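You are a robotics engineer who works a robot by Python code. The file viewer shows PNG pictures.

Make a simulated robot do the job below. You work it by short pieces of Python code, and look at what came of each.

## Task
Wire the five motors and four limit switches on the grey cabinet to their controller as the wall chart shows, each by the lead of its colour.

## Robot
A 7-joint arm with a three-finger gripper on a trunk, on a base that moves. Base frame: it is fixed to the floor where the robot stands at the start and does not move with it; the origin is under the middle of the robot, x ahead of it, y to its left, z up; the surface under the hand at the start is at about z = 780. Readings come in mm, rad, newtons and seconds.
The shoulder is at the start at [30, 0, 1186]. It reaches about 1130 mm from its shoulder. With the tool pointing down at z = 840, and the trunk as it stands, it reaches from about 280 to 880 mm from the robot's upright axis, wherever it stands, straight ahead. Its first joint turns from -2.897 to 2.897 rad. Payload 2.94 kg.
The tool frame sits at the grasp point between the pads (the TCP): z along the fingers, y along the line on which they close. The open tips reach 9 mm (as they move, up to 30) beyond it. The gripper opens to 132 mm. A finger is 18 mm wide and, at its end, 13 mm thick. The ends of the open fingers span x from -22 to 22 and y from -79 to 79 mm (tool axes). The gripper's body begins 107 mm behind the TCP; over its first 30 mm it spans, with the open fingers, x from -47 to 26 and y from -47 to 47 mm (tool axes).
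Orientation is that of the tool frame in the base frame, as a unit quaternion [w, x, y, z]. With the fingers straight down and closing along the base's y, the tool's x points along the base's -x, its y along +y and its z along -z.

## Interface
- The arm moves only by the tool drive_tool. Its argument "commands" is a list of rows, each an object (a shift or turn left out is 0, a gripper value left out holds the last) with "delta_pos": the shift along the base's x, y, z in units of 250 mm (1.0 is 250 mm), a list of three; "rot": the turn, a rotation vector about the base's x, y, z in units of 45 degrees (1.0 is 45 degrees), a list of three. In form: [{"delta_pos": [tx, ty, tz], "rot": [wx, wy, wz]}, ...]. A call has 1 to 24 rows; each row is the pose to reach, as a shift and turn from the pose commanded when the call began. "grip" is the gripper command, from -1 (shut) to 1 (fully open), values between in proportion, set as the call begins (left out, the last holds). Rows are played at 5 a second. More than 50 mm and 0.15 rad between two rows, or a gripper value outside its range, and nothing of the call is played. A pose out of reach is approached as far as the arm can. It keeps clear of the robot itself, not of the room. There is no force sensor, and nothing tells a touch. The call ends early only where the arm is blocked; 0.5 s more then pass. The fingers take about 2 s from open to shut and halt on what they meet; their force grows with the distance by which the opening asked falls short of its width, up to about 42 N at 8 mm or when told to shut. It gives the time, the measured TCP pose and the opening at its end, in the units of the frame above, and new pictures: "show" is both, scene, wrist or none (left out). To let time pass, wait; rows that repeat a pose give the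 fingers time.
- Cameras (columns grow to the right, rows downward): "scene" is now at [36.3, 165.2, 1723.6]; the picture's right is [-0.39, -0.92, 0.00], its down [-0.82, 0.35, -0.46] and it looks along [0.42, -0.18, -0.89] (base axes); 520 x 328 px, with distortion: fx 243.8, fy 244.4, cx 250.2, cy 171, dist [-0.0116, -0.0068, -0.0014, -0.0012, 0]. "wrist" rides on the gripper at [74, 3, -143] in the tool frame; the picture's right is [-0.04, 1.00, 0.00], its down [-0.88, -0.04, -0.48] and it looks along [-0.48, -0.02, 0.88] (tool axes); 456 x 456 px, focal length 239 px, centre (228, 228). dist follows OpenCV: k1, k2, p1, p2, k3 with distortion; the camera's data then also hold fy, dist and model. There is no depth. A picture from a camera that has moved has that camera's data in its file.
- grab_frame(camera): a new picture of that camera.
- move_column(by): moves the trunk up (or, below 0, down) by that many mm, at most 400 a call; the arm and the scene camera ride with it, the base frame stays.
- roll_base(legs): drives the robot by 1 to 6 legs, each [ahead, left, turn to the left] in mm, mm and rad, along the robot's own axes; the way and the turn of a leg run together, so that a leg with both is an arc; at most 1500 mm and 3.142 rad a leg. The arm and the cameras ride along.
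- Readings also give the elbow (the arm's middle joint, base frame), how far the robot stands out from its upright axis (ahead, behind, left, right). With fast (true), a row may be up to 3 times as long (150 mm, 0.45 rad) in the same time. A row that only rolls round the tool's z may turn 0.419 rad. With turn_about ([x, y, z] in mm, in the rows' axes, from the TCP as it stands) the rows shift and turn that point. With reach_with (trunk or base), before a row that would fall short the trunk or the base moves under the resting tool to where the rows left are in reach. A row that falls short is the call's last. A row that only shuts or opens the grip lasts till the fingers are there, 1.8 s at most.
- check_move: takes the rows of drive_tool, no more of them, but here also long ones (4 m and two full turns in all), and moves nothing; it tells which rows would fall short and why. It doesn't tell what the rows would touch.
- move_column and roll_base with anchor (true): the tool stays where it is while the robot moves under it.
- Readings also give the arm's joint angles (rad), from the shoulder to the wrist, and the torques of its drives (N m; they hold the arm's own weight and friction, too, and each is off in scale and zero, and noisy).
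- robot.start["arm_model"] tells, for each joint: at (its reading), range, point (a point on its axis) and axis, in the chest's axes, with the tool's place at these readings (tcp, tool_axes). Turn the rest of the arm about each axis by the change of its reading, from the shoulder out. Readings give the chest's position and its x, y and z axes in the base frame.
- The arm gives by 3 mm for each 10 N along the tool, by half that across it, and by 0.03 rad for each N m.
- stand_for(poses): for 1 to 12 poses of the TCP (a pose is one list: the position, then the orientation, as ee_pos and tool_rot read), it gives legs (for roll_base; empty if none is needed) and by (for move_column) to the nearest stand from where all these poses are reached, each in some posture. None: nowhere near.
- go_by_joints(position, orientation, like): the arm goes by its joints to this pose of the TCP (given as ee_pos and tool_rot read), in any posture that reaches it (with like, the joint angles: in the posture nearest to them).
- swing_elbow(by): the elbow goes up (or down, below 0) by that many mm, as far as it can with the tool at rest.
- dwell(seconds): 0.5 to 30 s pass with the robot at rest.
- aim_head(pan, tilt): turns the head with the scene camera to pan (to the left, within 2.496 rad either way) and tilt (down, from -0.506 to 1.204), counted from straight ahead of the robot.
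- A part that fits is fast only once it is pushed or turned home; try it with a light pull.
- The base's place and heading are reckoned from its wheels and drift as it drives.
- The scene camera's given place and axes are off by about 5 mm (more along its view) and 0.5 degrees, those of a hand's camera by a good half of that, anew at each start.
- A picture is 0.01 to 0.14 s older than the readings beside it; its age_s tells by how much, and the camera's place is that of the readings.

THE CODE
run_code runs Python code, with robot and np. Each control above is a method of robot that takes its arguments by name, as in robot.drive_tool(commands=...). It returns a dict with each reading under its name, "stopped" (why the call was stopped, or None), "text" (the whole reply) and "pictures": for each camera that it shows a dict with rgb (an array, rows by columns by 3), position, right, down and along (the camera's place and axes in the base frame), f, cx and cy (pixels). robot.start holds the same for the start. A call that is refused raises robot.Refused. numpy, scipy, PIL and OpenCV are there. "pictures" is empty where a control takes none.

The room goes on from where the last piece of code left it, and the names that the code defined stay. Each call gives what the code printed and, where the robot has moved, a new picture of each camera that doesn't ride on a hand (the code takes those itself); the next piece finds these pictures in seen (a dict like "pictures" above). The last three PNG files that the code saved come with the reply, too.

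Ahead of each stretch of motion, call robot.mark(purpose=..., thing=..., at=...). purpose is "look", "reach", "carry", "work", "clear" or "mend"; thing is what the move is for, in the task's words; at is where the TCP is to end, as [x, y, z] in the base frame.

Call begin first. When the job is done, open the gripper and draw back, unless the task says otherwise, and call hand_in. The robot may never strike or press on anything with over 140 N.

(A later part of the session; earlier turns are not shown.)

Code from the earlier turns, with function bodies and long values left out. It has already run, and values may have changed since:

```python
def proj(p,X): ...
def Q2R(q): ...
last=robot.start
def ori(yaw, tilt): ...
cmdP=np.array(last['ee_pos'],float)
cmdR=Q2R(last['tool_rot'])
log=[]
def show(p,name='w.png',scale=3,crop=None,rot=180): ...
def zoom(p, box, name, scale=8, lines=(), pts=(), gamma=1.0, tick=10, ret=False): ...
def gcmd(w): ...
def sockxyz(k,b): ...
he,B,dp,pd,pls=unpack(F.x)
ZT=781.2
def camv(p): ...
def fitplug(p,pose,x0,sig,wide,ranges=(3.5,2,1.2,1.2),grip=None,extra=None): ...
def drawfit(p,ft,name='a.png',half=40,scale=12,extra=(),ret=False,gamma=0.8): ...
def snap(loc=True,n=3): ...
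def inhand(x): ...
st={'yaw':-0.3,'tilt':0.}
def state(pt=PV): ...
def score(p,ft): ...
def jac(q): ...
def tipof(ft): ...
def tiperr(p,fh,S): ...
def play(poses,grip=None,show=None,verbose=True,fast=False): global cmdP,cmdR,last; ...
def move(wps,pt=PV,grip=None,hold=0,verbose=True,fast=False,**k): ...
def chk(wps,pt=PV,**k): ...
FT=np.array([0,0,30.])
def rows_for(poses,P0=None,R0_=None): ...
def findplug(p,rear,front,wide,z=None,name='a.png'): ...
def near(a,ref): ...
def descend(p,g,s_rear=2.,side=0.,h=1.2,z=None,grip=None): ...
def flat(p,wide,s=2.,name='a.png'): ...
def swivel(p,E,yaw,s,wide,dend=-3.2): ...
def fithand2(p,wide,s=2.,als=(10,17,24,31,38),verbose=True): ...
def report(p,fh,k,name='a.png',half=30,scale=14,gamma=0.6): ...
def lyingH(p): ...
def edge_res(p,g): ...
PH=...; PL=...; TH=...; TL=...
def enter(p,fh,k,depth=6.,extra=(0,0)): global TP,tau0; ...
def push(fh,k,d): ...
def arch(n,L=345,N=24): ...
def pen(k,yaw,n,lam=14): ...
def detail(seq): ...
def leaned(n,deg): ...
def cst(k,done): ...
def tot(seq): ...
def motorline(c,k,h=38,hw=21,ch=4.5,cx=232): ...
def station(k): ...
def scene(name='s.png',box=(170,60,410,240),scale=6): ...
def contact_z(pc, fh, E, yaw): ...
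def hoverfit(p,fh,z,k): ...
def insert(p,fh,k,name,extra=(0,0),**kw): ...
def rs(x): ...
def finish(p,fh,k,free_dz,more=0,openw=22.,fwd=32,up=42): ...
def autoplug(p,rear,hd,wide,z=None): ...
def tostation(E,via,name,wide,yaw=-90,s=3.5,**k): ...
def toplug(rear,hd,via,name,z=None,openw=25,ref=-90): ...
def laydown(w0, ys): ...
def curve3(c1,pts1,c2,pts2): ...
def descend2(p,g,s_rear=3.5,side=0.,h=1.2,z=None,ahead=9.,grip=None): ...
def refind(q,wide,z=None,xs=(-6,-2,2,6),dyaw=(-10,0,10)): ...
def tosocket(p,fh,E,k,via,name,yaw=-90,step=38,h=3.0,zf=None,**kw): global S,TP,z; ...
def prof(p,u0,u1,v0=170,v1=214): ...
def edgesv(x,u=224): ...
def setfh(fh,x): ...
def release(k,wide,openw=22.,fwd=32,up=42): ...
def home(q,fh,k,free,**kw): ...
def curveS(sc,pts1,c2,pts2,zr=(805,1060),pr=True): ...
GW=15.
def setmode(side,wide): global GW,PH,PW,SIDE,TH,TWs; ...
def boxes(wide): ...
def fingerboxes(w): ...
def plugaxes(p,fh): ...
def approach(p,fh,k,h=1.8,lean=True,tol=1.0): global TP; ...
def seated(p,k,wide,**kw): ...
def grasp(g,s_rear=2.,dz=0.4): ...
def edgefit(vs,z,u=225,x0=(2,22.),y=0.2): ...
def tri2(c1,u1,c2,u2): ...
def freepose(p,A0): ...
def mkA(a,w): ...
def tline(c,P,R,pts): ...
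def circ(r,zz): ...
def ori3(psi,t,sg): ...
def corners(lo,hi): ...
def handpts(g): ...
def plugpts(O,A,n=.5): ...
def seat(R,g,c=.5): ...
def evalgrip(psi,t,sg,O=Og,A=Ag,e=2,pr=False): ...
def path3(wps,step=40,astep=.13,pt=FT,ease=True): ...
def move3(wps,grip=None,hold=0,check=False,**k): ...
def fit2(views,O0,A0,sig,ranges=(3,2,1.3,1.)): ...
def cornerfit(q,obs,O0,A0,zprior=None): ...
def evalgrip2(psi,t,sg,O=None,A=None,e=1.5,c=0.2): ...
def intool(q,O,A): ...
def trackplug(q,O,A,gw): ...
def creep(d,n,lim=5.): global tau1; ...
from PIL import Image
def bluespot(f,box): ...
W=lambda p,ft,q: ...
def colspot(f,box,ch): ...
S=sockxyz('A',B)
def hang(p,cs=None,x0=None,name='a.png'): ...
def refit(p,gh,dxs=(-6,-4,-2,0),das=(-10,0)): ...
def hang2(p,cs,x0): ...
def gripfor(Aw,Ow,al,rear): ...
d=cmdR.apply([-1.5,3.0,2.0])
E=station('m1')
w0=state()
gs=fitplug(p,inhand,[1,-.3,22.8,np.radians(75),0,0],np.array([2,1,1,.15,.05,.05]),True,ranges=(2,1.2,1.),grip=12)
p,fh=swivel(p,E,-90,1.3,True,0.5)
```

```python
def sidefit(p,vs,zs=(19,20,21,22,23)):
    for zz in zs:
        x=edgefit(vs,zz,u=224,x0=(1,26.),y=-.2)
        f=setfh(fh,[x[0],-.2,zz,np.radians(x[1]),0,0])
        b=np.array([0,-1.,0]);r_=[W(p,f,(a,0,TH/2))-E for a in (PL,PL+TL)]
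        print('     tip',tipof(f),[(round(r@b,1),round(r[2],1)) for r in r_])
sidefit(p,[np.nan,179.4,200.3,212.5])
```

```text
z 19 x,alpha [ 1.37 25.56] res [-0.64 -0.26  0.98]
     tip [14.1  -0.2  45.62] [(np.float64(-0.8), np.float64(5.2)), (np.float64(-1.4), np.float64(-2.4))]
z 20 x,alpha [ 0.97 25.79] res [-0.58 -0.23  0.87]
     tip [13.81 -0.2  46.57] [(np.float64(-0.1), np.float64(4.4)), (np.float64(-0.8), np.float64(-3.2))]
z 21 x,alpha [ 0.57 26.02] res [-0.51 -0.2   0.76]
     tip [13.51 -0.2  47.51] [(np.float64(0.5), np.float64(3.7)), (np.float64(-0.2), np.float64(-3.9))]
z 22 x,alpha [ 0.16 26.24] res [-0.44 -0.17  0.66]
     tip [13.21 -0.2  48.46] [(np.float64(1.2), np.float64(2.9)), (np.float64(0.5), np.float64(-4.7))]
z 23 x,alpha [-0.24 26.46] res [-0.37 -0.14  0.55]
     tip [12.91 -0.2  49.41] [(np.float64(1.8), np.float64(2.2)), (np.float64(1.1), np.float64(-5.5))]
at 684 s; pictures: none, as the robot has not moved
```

```python
fh=setfh(fh,[0.6,-.2,20.9,np.radians(26.),0,0])
p,fh2=tosocket(p,fh,E,'A',[(580,-243,935,-88,22),(535,-254,1025,-65,23),(440,-254,1015,-28,24),(372,-251,925,-3,25)],'yellow lead, controller plug',0,zf=20.9,step=32,h=3.5)
if p is not None: prof(p,223,225,174,216);prof(p,227,229,165,184)
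```

```text
17 rows: every row is in reach
t 688.5 pos [349.2, -252.0, 889.3] err [-0.7  -0.34 -0.18] rot [ 0.09 -0.07  0.04] grip 12.2 q [0.892, -0.389, 1.316, 1.799, 1.213, 0.361, -2.035] trunk -271.0
located n 9 med px 0.15 P [ 349.   -252.34  890.37] vs read [ 0.13 -0.2   0.62] [ 0.    0.06 -0.02] sd [0.3  0.15 0.37] vs cmd [-0.9  -0.67  0.9 ] [ 0.12  0.04 -0.1 ]
[(26.4, 1.0, 2.25), (27.0, 0.9, 2.29), (27.3, 0.8, 2.3), (27.8, 0.7, 2.31), (29.2, 0.4, 2.05)] -> [ 0.71 -0.15 20.9 ] 27.8
A tip err [-0.98 -0.96  4.38] axis tilt [-2.87 -0.69] yaw 0.1
174 [10  8  6] | 175 [7 5 3] | 176 [8 5 3] | 177 [9 4 0] | 178 [14  4  0] | 179 [71 53  9] | 180 [116  91  22] | 181 [114  86   5] | 182 [114  85   3] | 183 [114  86   4] | 184 [115  87   4] | 185 [115  87   4] | 186 [115  87   4] | 187 [116  88   5] | 188 [116  88   5] | 189 [117  89   7] | 190 [117  89   8] | 191 [115  87   8] | 192 [110  82   6] | 193 [108  81   5] | 194 [106  78   4] | 195 [104  76   4] | 196 [102  75   4] | 197 [101  75   6] | 198 [99 72  5] | 199 [105  75   3] | 200 [151 118  28] | 201 [209 173  69] | 202 [198 159  41] | 203 [197 157  29] | 204 [196 156  27] | 205 [191 153  26] | 206 [191 153  29] | 207 [193 155  33] | 208 [184 145  23] | 209 [179 141  22] | 210 [187 149  22] | 211 [195 159  40] | 212 [165 134  49] | 213 [54 30  0] | 214 [111  92  62] | 215 [108  90  65] | 
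165 [23 20 19] | 166 [18 17 15] | 167 [8 7 5] | 168 [9 7 4] | 169 [54 51 48] | 170 [5 2 0] | 171 [0 0 0] | 172 [14 11  6] | 173 [88 82 75] | 174 [91 85 76] | 175 [87 82 72] | 176 [92 87 78] | 177 [97 91 80] | 178 [109  98  75] | 179 [92 73 29] | 180 [105  80  14] | 181 [110  82   5] | 182 [110  82   1] | 183 [112  83   1] |
at 688 s; pictures: scene, w.png, a.png
```

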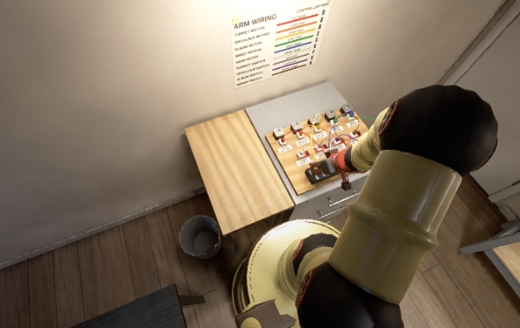

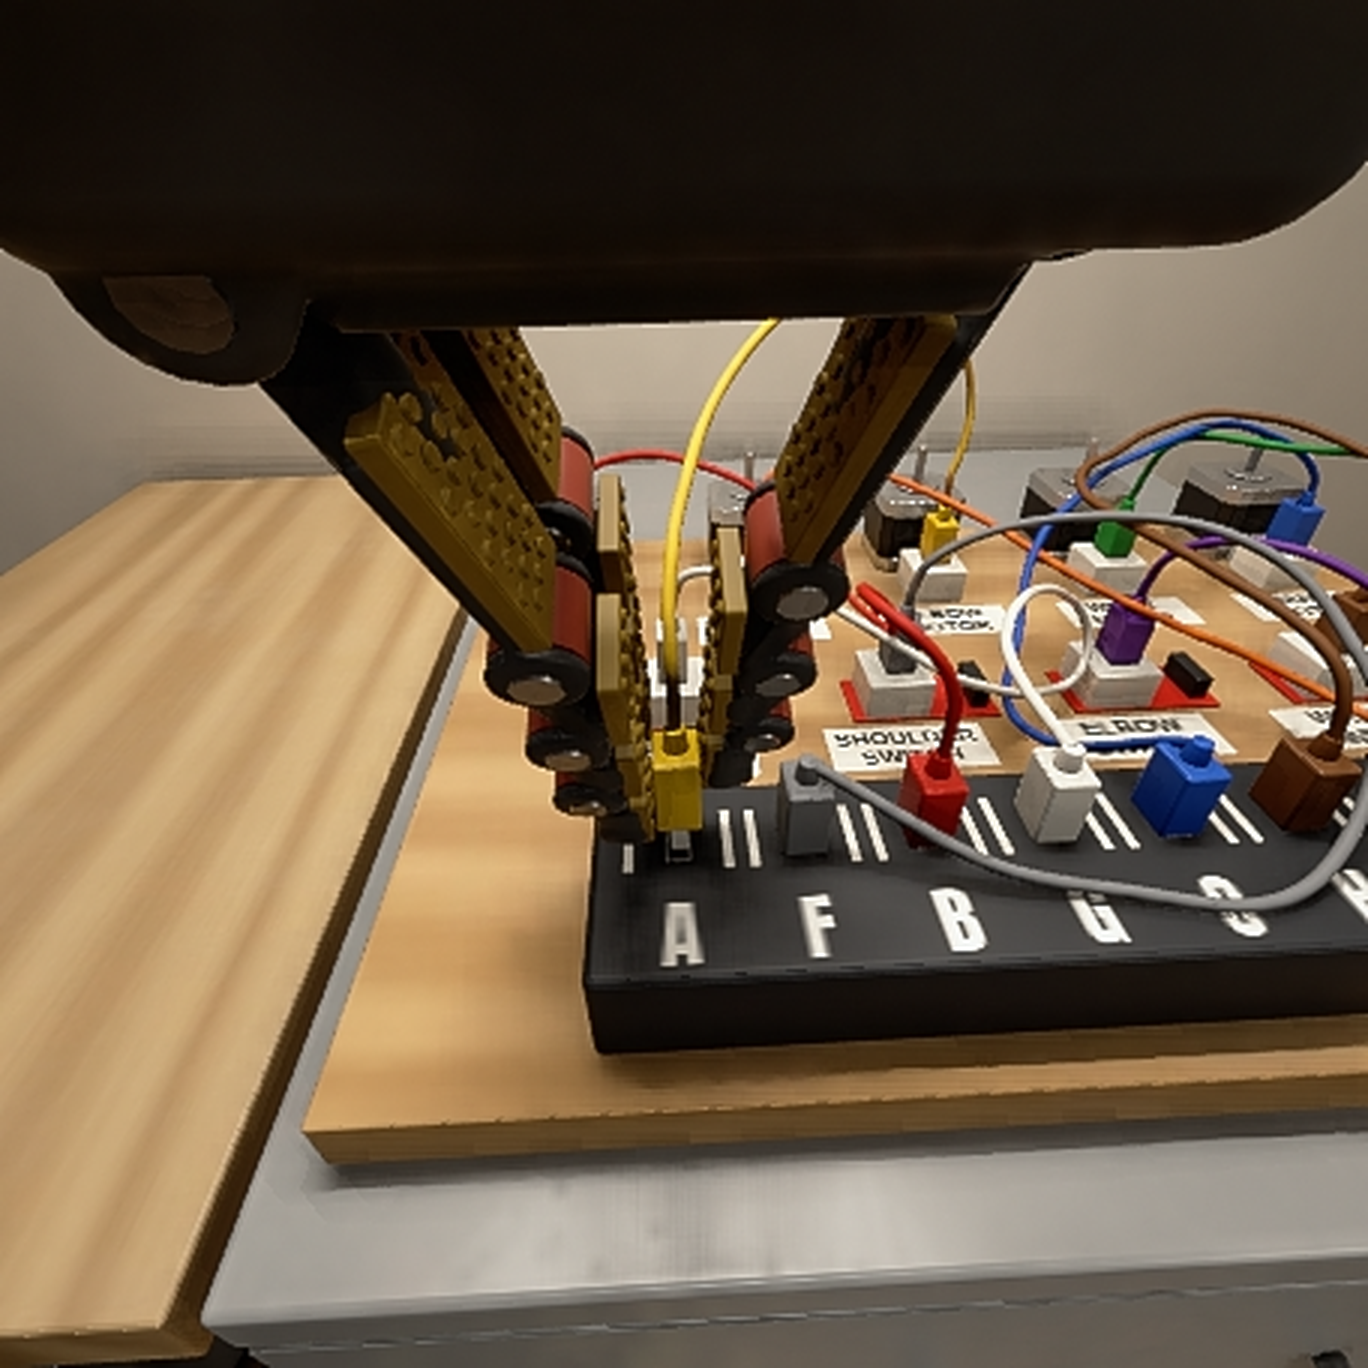

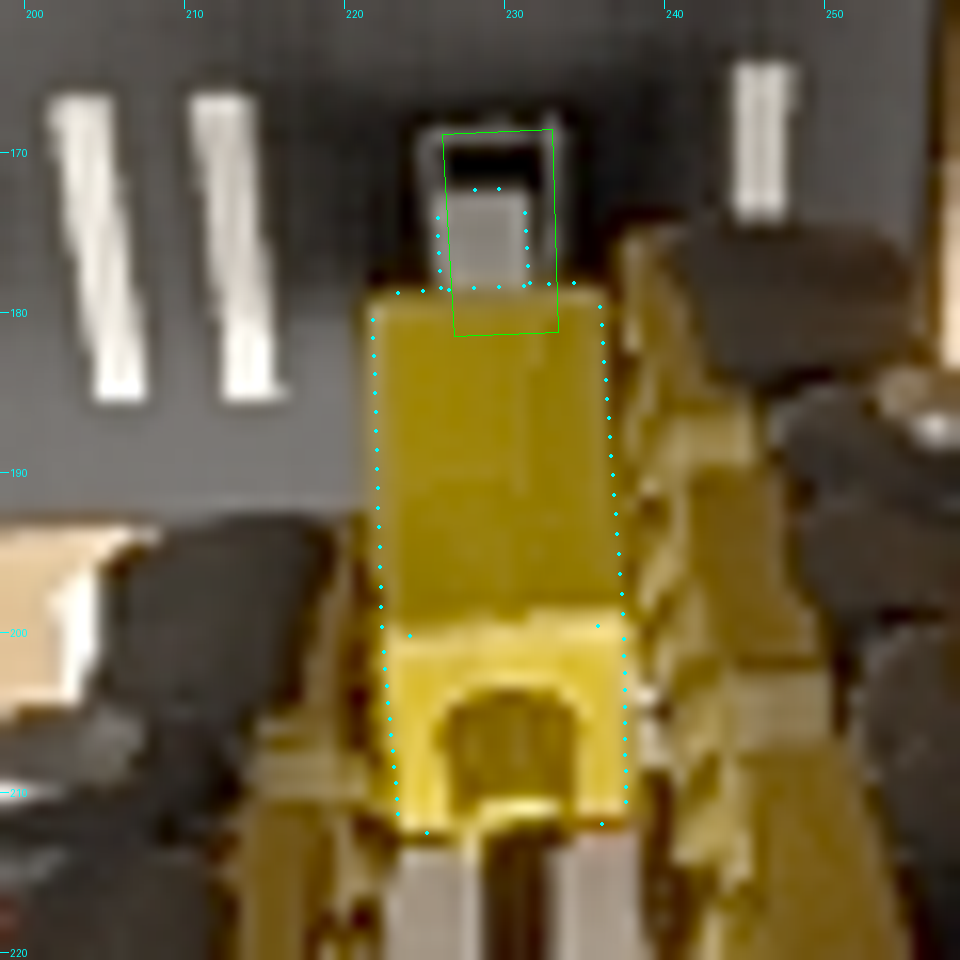

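```python
fh=fh2
p=approach(p,fh,'A',h=1.5);report(p,fh,'A',scale=16,gamma=.5);print(st)
```

```text
t 689.7 pos [346.0, -252.0, 887.6] err [-2.44 -1.3   1.4 ] rot [-0.22  0.11 -0.16] grip 12.2 q [0.92, -0.464, 1.414, 1.768, 1.3, 0.394, -2.14] trunk -251.0
located n 9 med px 0.16 P [ 347.73 -251.37  887.18] vs read [ 1.12 -0.15 -0.48] [ 0.02  0.1  -0.02] sd [0.31 0.14 0.35] vs cmd [-0.71 -0.66  0.98] [-0.18  0.21 -0.11]
A tip err [ 0.05 -0.25  1.55] axis tilt [-0.17 -1.  ] yaw 0.1
{'yaw': np.float64(0.1), 'tilt': np.float64(27.872199703651592)}
at 690 s; pictures: scene, a.png
```

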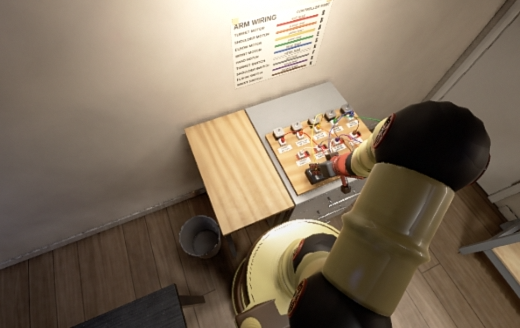

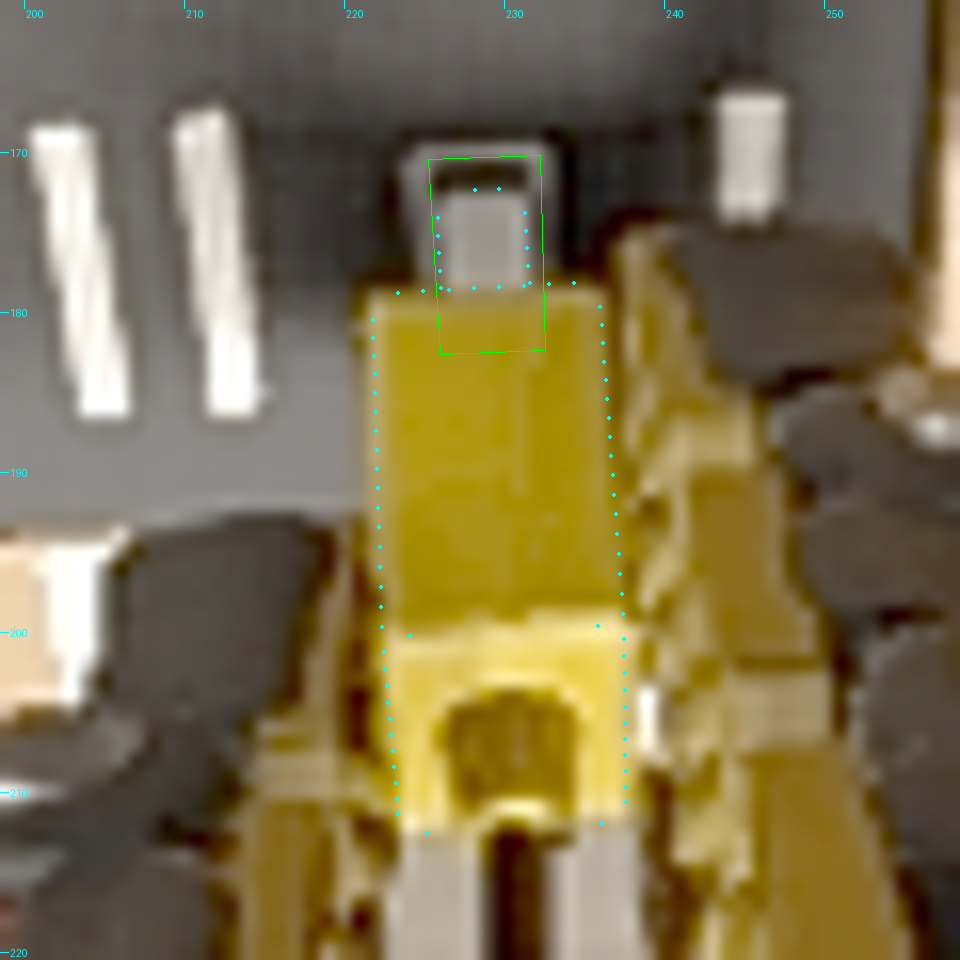

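```python
free=(p['Pv']-p['cmdP'])[2]
robot.mark(purpose='work',thing='yellow lead, controller plug',at=list(cmdP+[0,0,-9]))
q=enter(p,fh,'A',6.5,(0,-.25));e=tiperr(q,fh,S)
if e[2]<-1.7:
    dz=(q['Pv']-q['cmdP'])[2]-free
    q=push(fh,'A',[0,0,-(TL+e[2])-(9.5-dz)]);e0=tiperr(q,fh,S)
    if e0[2]<-6.4:
        dz=(q['Pv']-q['cmdP'])[2]-free
        q=push(fh,'A',[0,0,dz+1.0])
p=q;show(p)
```

```text
located n 9 med px 0.13 P [ 347.11 -251.18  883.05] vs read [ 1.55 -0.36  0.35] [-0.    0.1  -0.04] sd [0.31 0.13 0.34] vs cmd [-1.29 -0.47  4.9 ] [-0.36  0.03 -0.1 ]
A tip err [-0.42 -0.21 -2.54] axis tilt [ 0.01 -1.17] yaw 0.1
F [-0.75  0.01  8.28]
located n 9 med px 0.14 P [ 346.79 -251.33  878.56] vs read [ 0.47 -0.62 -0.06] [ 0.06  0.1  -0.08] sd [0.3  0.12 0.33] vs cmd [-1.61 -0.63 11.12] [-0.32 -0.44 -0.01]
A tip err [-0.35 -0.31 -6.95] axis tilt [ 0.48 -1.13] yaw 0.2
F [-3.72  3.17 24.02]
located n 9 med px 0.11 P [ 347.46 -251.38  878.85] vs read [ 1.19 -0.75 -0.19] [ 0.02  0.08 -0.01] sd [0.3  0.13 0.34] vs cmd [-0.94 -0.68  0.26] [-0.2   0.36 -0.18]
A tip err [-0.36 -0.29 -6.8 ] axis tilt [-0.32 -1.01] yaw 0.0
F [ 0.05 -1.07 -4.76]
at 693 s; pictures: scene, a.png, w.png
```

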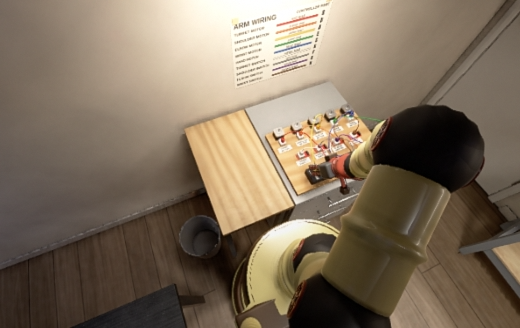

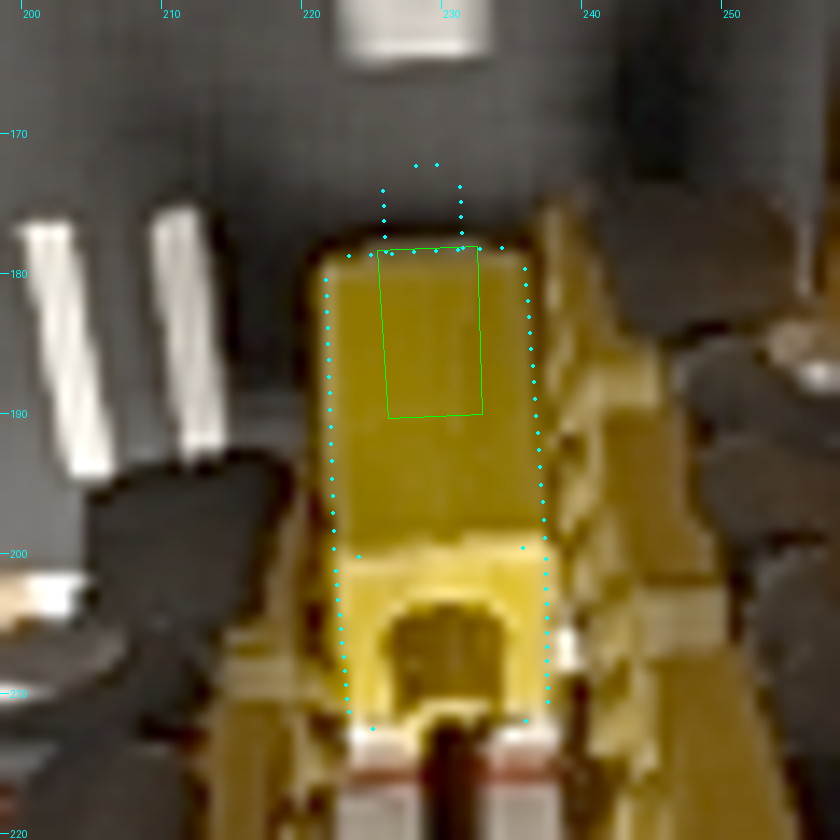

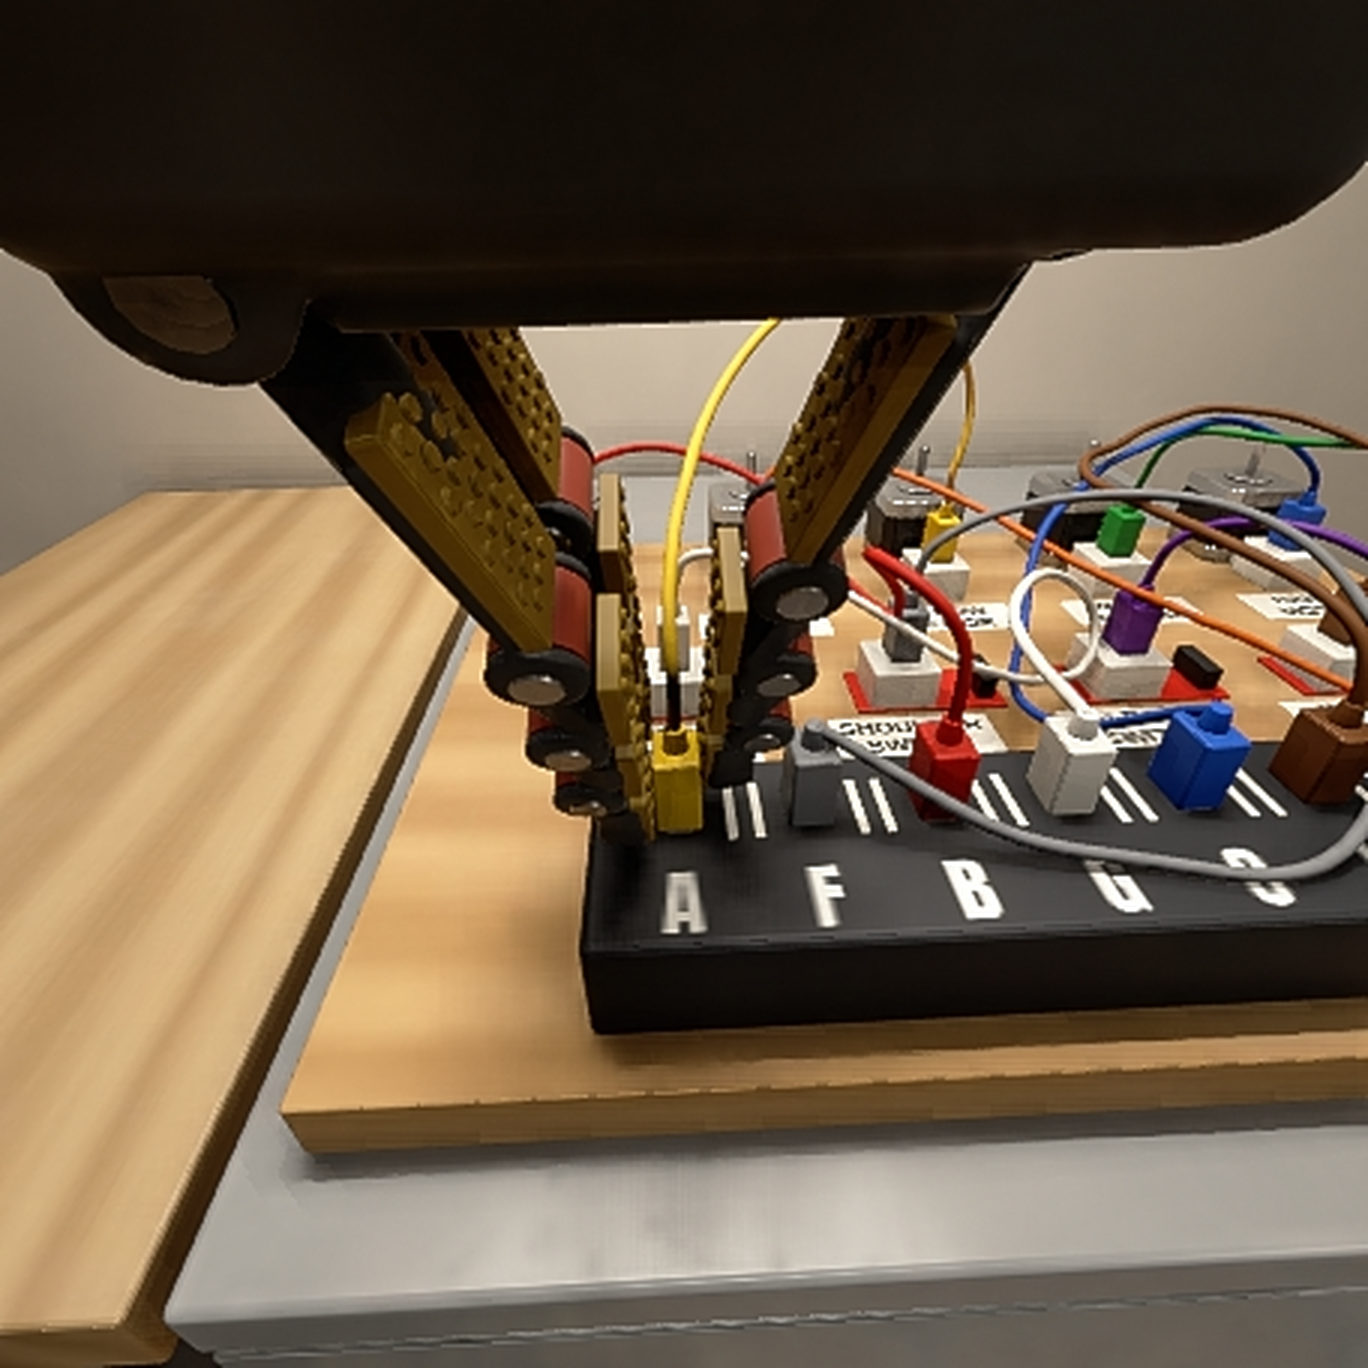

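```python
p=snap(n=6)
for k,w_ in (('A',True),('F',False),('B',True),('G',False),('C',True),('H',False)):
    seated(p,k,w_)
im=Image.fromarray((255*(p['rgb']/255.)**0.6).astype(np.uint8)).crop((40,168,250,226)).resize((210*7,58*7),Image.BICUBIC).rotate(180);im.save('a.png')
zoom(p,(170,168,245,216),'b.png',18,gamma=0.55)
setmode(False,True)
for k in ('A','F','B','G','C'):
    S_=sockxyz(k,B);c=camv(p)
    uv=proj(c,S_+[-7.48,0,0]);uv=np.ravel(uv);u=int(round(uv[0]));v0=int(uv[1])-3
    print(k,np.round(uv,2),[tuple(int(t) for t in p['rgb'][v,u-1:u+2].mean(0)) for v in range(v0,v0+7)],'from v',v0)
setmode(True,True)
```

```text
located n 9 med px 0.11 P [ 347.46 -251.38  878.85] vs read [ 1.19 -0.75 -0.19] [ 0.02  0.08 -0.01] sd [0.3  0.13 0.33] vs cmd [-0.93 -0.68  0.26] [-0.2   0.36 -0.18]
A seat offset [-0.11 -0.16  0.04] tilt [-0.77  0.18] sd [0.29 0.14 0.45] rms 0.36
F seat offset [ 0.02 -0.03  0.89] tilt [ 0.14 -2.44] sd [0.28 0.13 0.4 ] rms 0.29
B seat offset [0.09 0.07 0.4 ] tilt [-0.33 -1.33] sd [0.26 0.14 0.36] rms 0.22
G seat offset [0.13 0.13 0.25] tilt [-0.92 -1.3 ] sd [0.23 0.16 0.29] rms 0.22
C seat offset [ 0.22  0.06 -0.02] tilt [-1.    0.03] sd [0.2  0.17 0.25] rms 0.24
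H seat offset [ 0.05  0.01 -0.2 ] tilt [-1.01 -0.11] sd [0.18 0.18 0.23] rms 0.16
A [229.02 177.54] [(30, 27, 23), (21, 18, 15), (12, 9, 7), (5, 2, 0), (41, 32, 15), (68, 51, 14), (87, 65, 10)] from v 174
F [185.05 179.4 ] [(34, 32, 29), (24, 21, 18), (18, 15, 13), (7, 5, 3), (9, 8, 6), (48, 46, 45), (44, 42, 40)] from v 176
B [141.49 181.24] [(46, 43, 41), (35, 33, 30), (20, 17, 14), (13, 7, 4), (29, 18, 15), (21, 2, 1), (23, 1, 0)] from v 178
G [ 98.35 183.06] [(48, 46, 44), (26, 23, 21), (22, 20, 16), (12, 9, 4), (48, 44, 37), (113, 108, 100), (104, 99, 90)] from v 180
C [ 55.61 184.87] [(54, 52, 52), (48, 47, 46), (29, 27, 26), (21, 20, 21), (12, 13, 23), (36, 42, 68), (6, 18, 61)] from v 181
at 693 s; pictures: a.png, b.png
```

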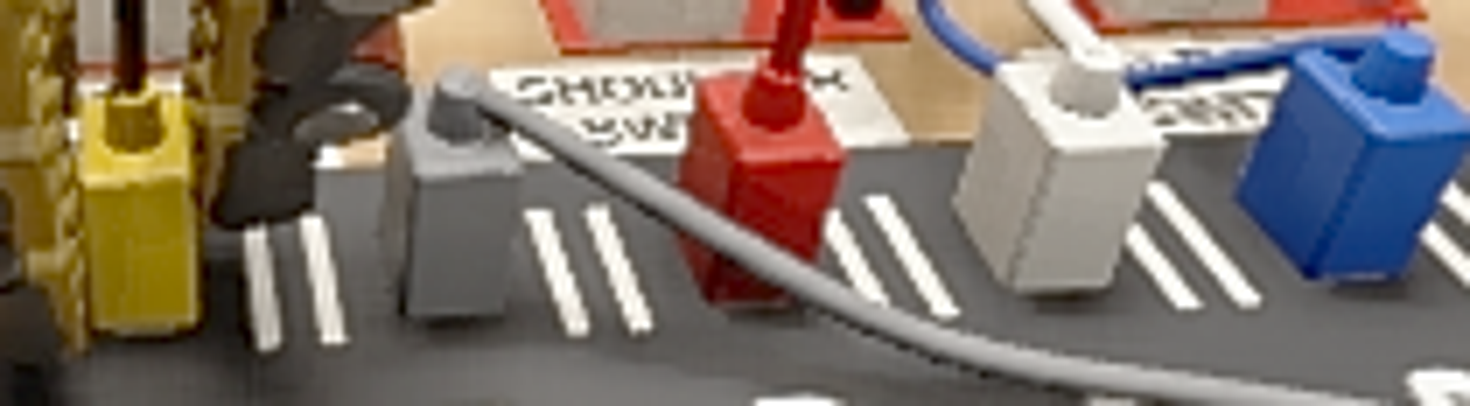

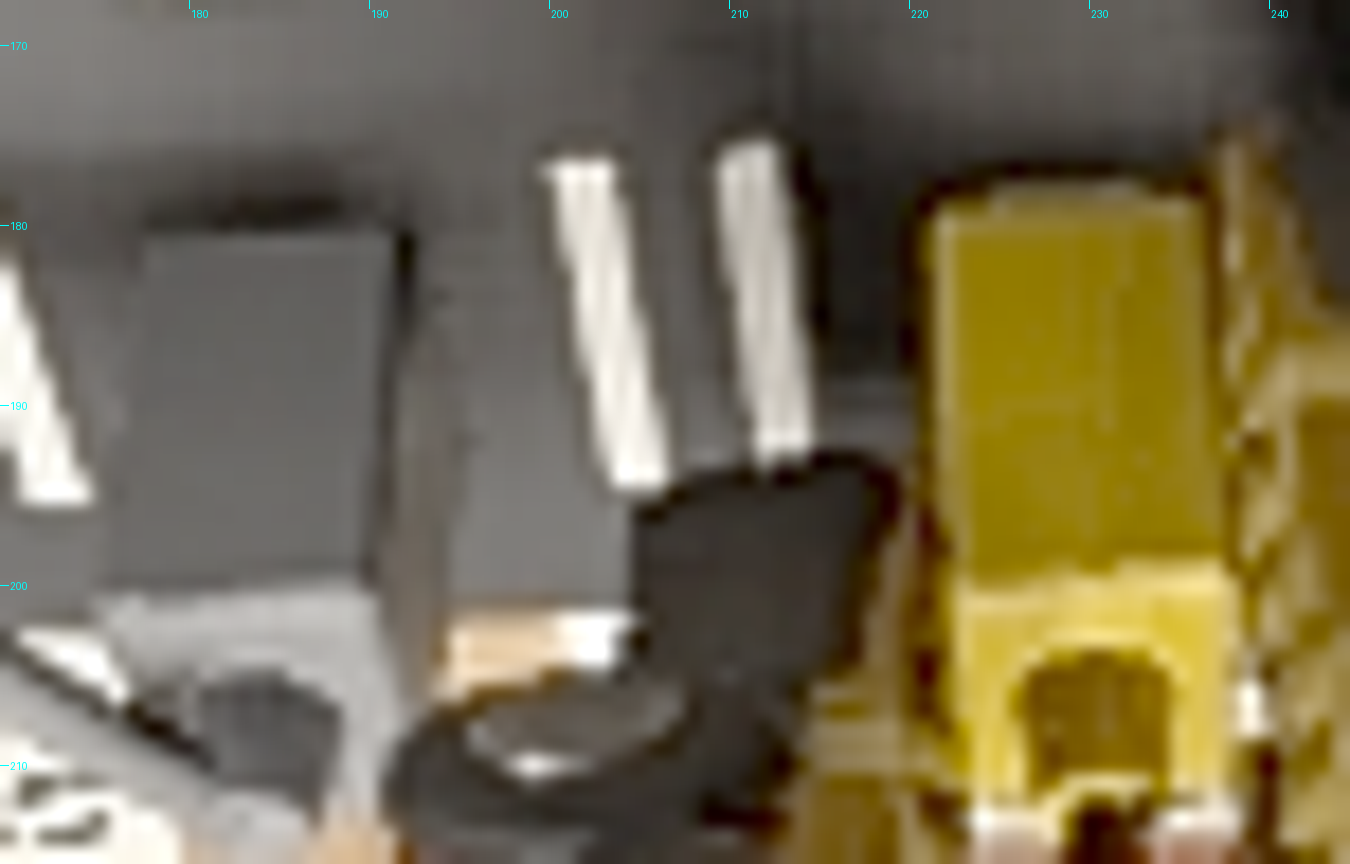

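```python
robot.mark(purpose='clear',thing='seated yellow plug and its cable',at=list(cmdP+[-26,0,30]))
move([state(FT)+[0,0,-.8,0,0]],pt=FT,grip=gcmd(18.5),hold=2)
w0=state(FT)
move([w0+[-12,.3,6,0,0],w0+[-26,.6,30,0,0]],pt=FT,step=12)
p=snap(n=6);show(p)
for k,w_ in (('A',True),('F',False),('B',True),('G',False),('C',True),('H',False)):
    seated(p,k,w_,**({'draw':'b.png'} if k=='A' else {}))
```

```text
t 693.9 pos [346.8, -250.2, 878.1] err [-1.6   0.51  0.31] rot [ 0.22  0.11 -0.04] grip 18.3 q [0.922, -0.463, 1.443, 1.742, 1.306, 0.4, -2.145] trunk -251.0
STOPPED time: 695.0
ee_pos: [336.0, -251.2, 887.0]
tool_rot: [0.24, 0.0, 0.971, 0.002]
grip_width: 18.3
joint angles: [0.955, -0.471, 1.447, 1.761, 1.311, 0.408, -2.185]
joint torques: [-0.65, -12.22, -21.1, -6.4, 0.31, 0.96, -0.09]
elbow: [94.2, -86.3, 1487.9]
joints allow a turn about the tool's z of: [6.109, 0.0]
trunk travel left (down, up): [-258.0, 282.0]
robot x, y, heading: [3.5, -3.6, 0.001]
stands out: [368.0, 270.0, 272.0, 317.0]
chest position: [1.7, -0.9, 1196.4]
chest axes: [[1.0, 0.0, -0.0022], [0.0, 1.0, 0.0008], [0.0022, -0.0008, 1.0]]
head pan, tilt: [-0.401, 1.091]
stopped in row 4: the arm was blocked (arm near the robot's body); the commanded pose is now the measured one
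Traceback (most recent call last):
  File "code287", line 4, in <module>
    move([w0+[-12,.3,6,0,0],w0+[-26,.6,30,0,0]],pt=FT,step=12)
    ~~~~^^^^^^^^^^^^^^^^^^^^^^^^^^^^^^^^^^^^^^^^^^^^^^^^^^^^^^
  File "code33", line 21, in move
    r=play(ps_+[ps_[-1]]*hold,grip=grip,verbose=verbose,fast=fast);st['yaw'],st['tilt']=w[3],w[4];return r
  File "code33", line 13, in play
    print('STOPPED',r['text']);raise RuntimeError('stopped')
                               ^^^^^^^^^^^^^^^^^^^^^^^^^^^^^
RuntimeError: stopped
at 695 s; pictures: scene
```

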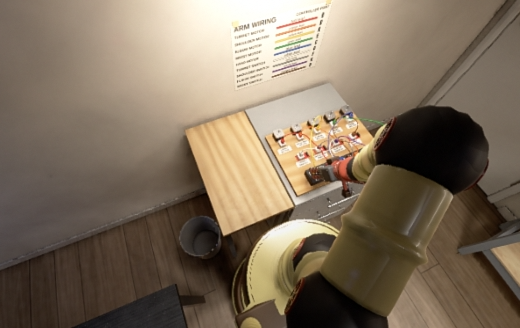

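```python
cmdP=np.array(last['ee_pos'],float);cmdR=Q2R(last['tool_rot'])
zt=cmdR.apply([0,0,1.]);yt=cmdR.apply([0,1.,0])
st['yaw']=np.degrees(np.arctan2(-yt[0],yt[1]));st['tilt']=np.degrees(np.arcsin(zt[0]));print(st,np.degrees((ori(st['yaw'],st['tilt'])*cmdR.inv()).magnitude()))
print([(l['time'],l['robot x, y, heading']) for l in log[::40]+log[-14:]])
p=snap(n=6);show(p)
for k,w_ in (('A',True),('F',False),('B',True),('G',False),('C',True),('H',False)):
    seated(p,k,w_,**({'draw':'b.png'} if k=='A' else {}))
print(state(FT))
```

```text
{'yaw': np.float64(0.05497990523152774), 'tilt': np.float64(27.766715461286037)} 0.222438497736469
[(2.8, [3.5, -3.6, 0.001]), (76.2, [3.5, -3.6, 0.001]), (153.6, [3.5, -3.6, 0.001]), (237.6, [3.5, -3.6, 0.001]), (321.1, [3.5, -3.6, 0.001]), (404.5, [3.5, -3.6, 0.001]), (487.6, [3.5, -3.6, 0.001]), (575.1, [3.5, -3.6, 0.001]), (653.0, [3.6, -3.6, 0.001]), (667.9, [3.5, -3.6, 0.001]), (669.3, [3.5, -3.6, 0.001]), (674.7, [3.5, -3.6, 0.001]), (675.6, [3.5, -3.6, 0.001]), (676.9, [3.5, -3.6, 0.001]), (680.5, [3.5, -3.6, 0.001]), (683.4, [3.5, -3.6, 0.001]), (688.5, [3.5, -3.6, 0.001]), (689.7, [3.5, -3.6, 0.001]), (690.8, [3.5, -3.6, 0.001]), (691.7, [3.5, -3.6, 0.001]), (692.8, [3.5, -3.6, 0.001]), (693.9, [3.5, -3.6, 0.001]), (695.0, [3.5, -3.6, 0.001])]
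located n 8 med px 0.12 P [ 335.85 -251.1   886.32] vs read [ 0.32 -0.24 -0.22] [ 0.06  0.07 -0.08] sd [0.34 0.15 0.36] vs cmd [-0.15  0.1  -0.68] [ 0.11  0.12 -0.11]
A seat offset [0.01 0.12 0.58] tilt [-0.75 -0.63] sd [0.29 0.14 0.43] rms 0.20
F seat offset [0.04 0.02 1.04] tilt [ 1.01 -2.09] sd [0.29 0.14 0.42] rms 0.36
B seat offset [0.09 0.06 0.23] tilt [-0.31 -1.28] sd [0.26 0.15 0.36] rms 0.20
G seat offset [0.11 0.11 0.35] tilt [-1.4  -1.58] sd [0.24 0.16 0.3 ] rms 0.21
C seat offset [ 0.13  0.06 -0.02] tilt [-1.06 -0.14] sd [0.21 0.17 0.26] rms 0.16
H seat offset [ 0.05 -0.01 -0.13] tilt [-1.07 -0.03] sd [0.19 0.18 0.23] rms 0.18
[ 349.98 -251.08  860.45    0.05   27.77]
at 695 s; pictures: w.png, b.png
```

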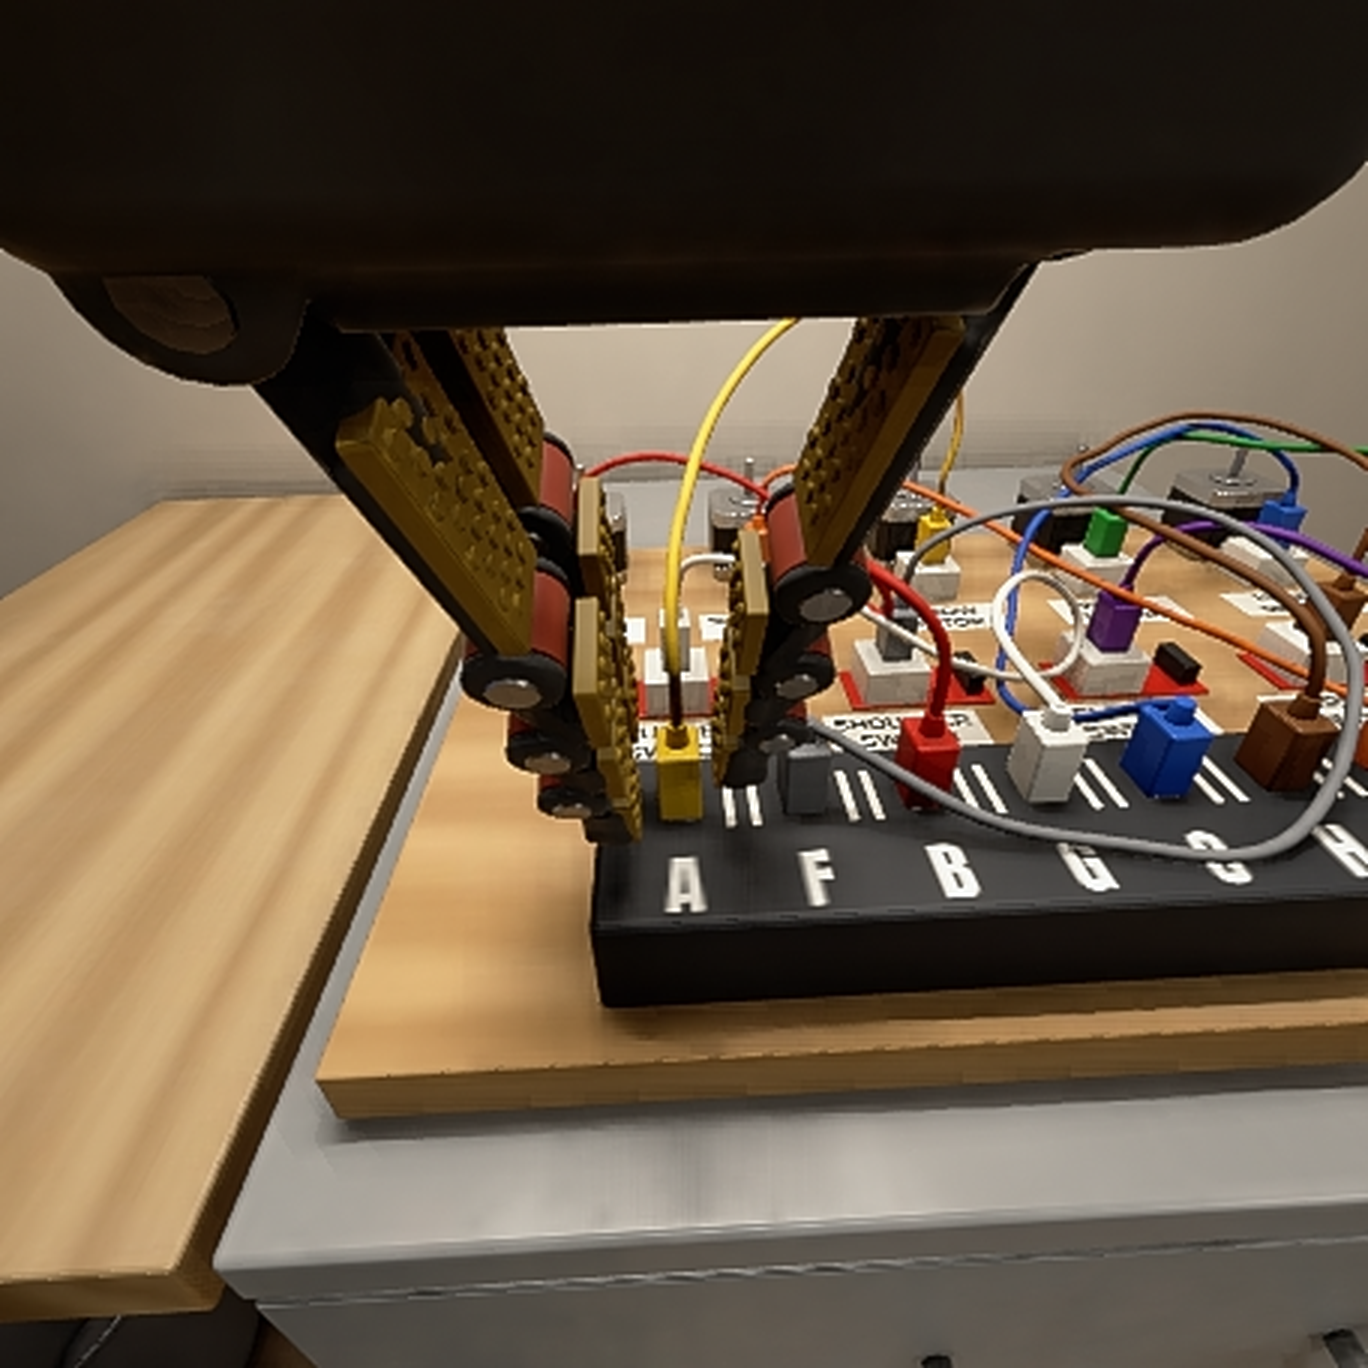

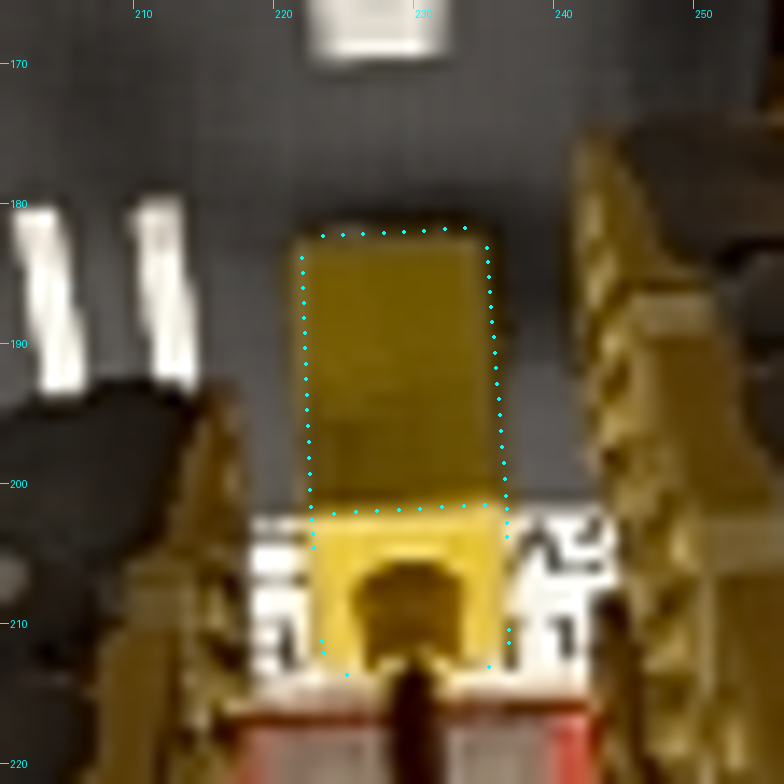

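```python
w0=state(FT)
wp=[w0+[0,.3,25,0,-2],w0+[-2,2,62,0,-9],(347,-246,975,0,8),(352,-262,1045,0,0)]
print(chk(wp,FT,step=26))
print(chk(wp[:1],FT,step=8))
```

```text
9 rows: every row is in reach
True
5 rows: every row is in reach
True
at 695 s; pictures: scene
```

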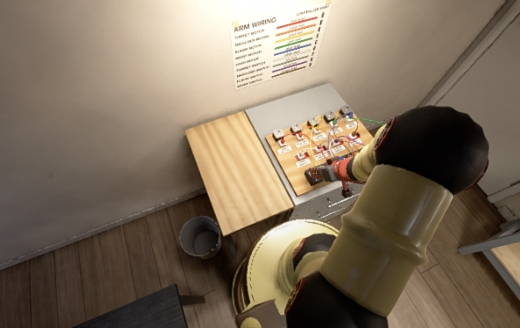

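```python
robot.mark(purpose='clear',thing='seated plugs and their cables',at=[352,-270,1095])
move([w0+[0,.3,25,0,-2],w0+[-2,2,62,0,-9],(347,-249,980,0,8)],pt=FT,step=24)
pm=snap(n=4)
for k,w_ in (('A',True),('F',False),('B',True),('G',False),('C',True),('H',False),('D',True),('K',False)):
    try: seated(pm,k,w_)
    except Exception as e: print(k,e)
show(pm,'a.png')
move([(352,-270,1065,0,0)],pt=FT,step=24,grip=1.0,hold=3)
p=snap(n=6);show(p);sc=scene('s.png',box=(240,80,410,200),scale=7)
```

```text
t 697.0 pos [342.2, -248.9, 1009.2] err [-0.62  0.1  -0.51] rot [ 0.11 -0.15  0.12] grip 18.3 q [0.742, 0.0, 0.391, 2.224, 0.237, 0.429, -0.956] trunk -258.0
located n 13 med px 0.10 P [ 342.23 -249.04 1009.19] vs read [ 0.49 -0.34 -0.15] [-0.03  0.03 -0.08] sd [0.46 0.35 0.59] vs cmd [-0.6  -0.04 -0.52] [ 0.11 -0.14  0.07]
A seat offset [-0.1   0.02 -0.77] tilt [-0.36  1.05] sd [0.28 0.19 1.09] rms 0.31
F seat offset [-0.01  0.   -0.14] tilt [ 0.54 -0.33] sd [0.28 0.16 1.22] rms 0.29
B seat offset [ 0.02 -0.01  0.04] tilt [ 0.65 -0.09] sd [0.27 0.17 1.  ] rms 0.19
G seat offset [0.03 0.03 0.18] tilt [-0.23 -0.38] sd [0.23 0.18 0.75] rms 0.20
C seat offset [0.23 0.05 0.18] tilt [-0.39 -0.56] sd [0.23 0.19 0.63] rms 0.23
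H seat offset [ 0.1   0.01 -0.01] tilt [-0.68 -0.36] sd [0.22 0.19 0.53] rms 0.21
D seat offset [ 0.07  0.03 -0.27] tilt [-0.8   0.66] sd [0.2  0.19 0.48] rms 0.27
K seat offset [0.09 0.02 0.03] tilt [-0.75  1.64] sd [0.2  0.19 0.45] rms 0.20
t 699.0 pos [351.2, -270.1, 1095.2] err [-0.8 -0.1  0.2] rot [0.   0.   0.23] grip 131.9 q [0.702, -0.003, 0.253, 2.107, 0.002, 0.782, -0.705] trunk -258.0
located n 17 med px 0.11 P [ 352.   -270.11 1095.09] vs read [ 0.6  -0.34 -0.11] [ 0.01  0.01 -0.16] sd [0.64 0.58 0.6 ] vs cmd [ 0.   -0.11  0.09] [0.03 0.01 0.03]
at 699 s; pictures: scene, a.png, w.png, s.png
```

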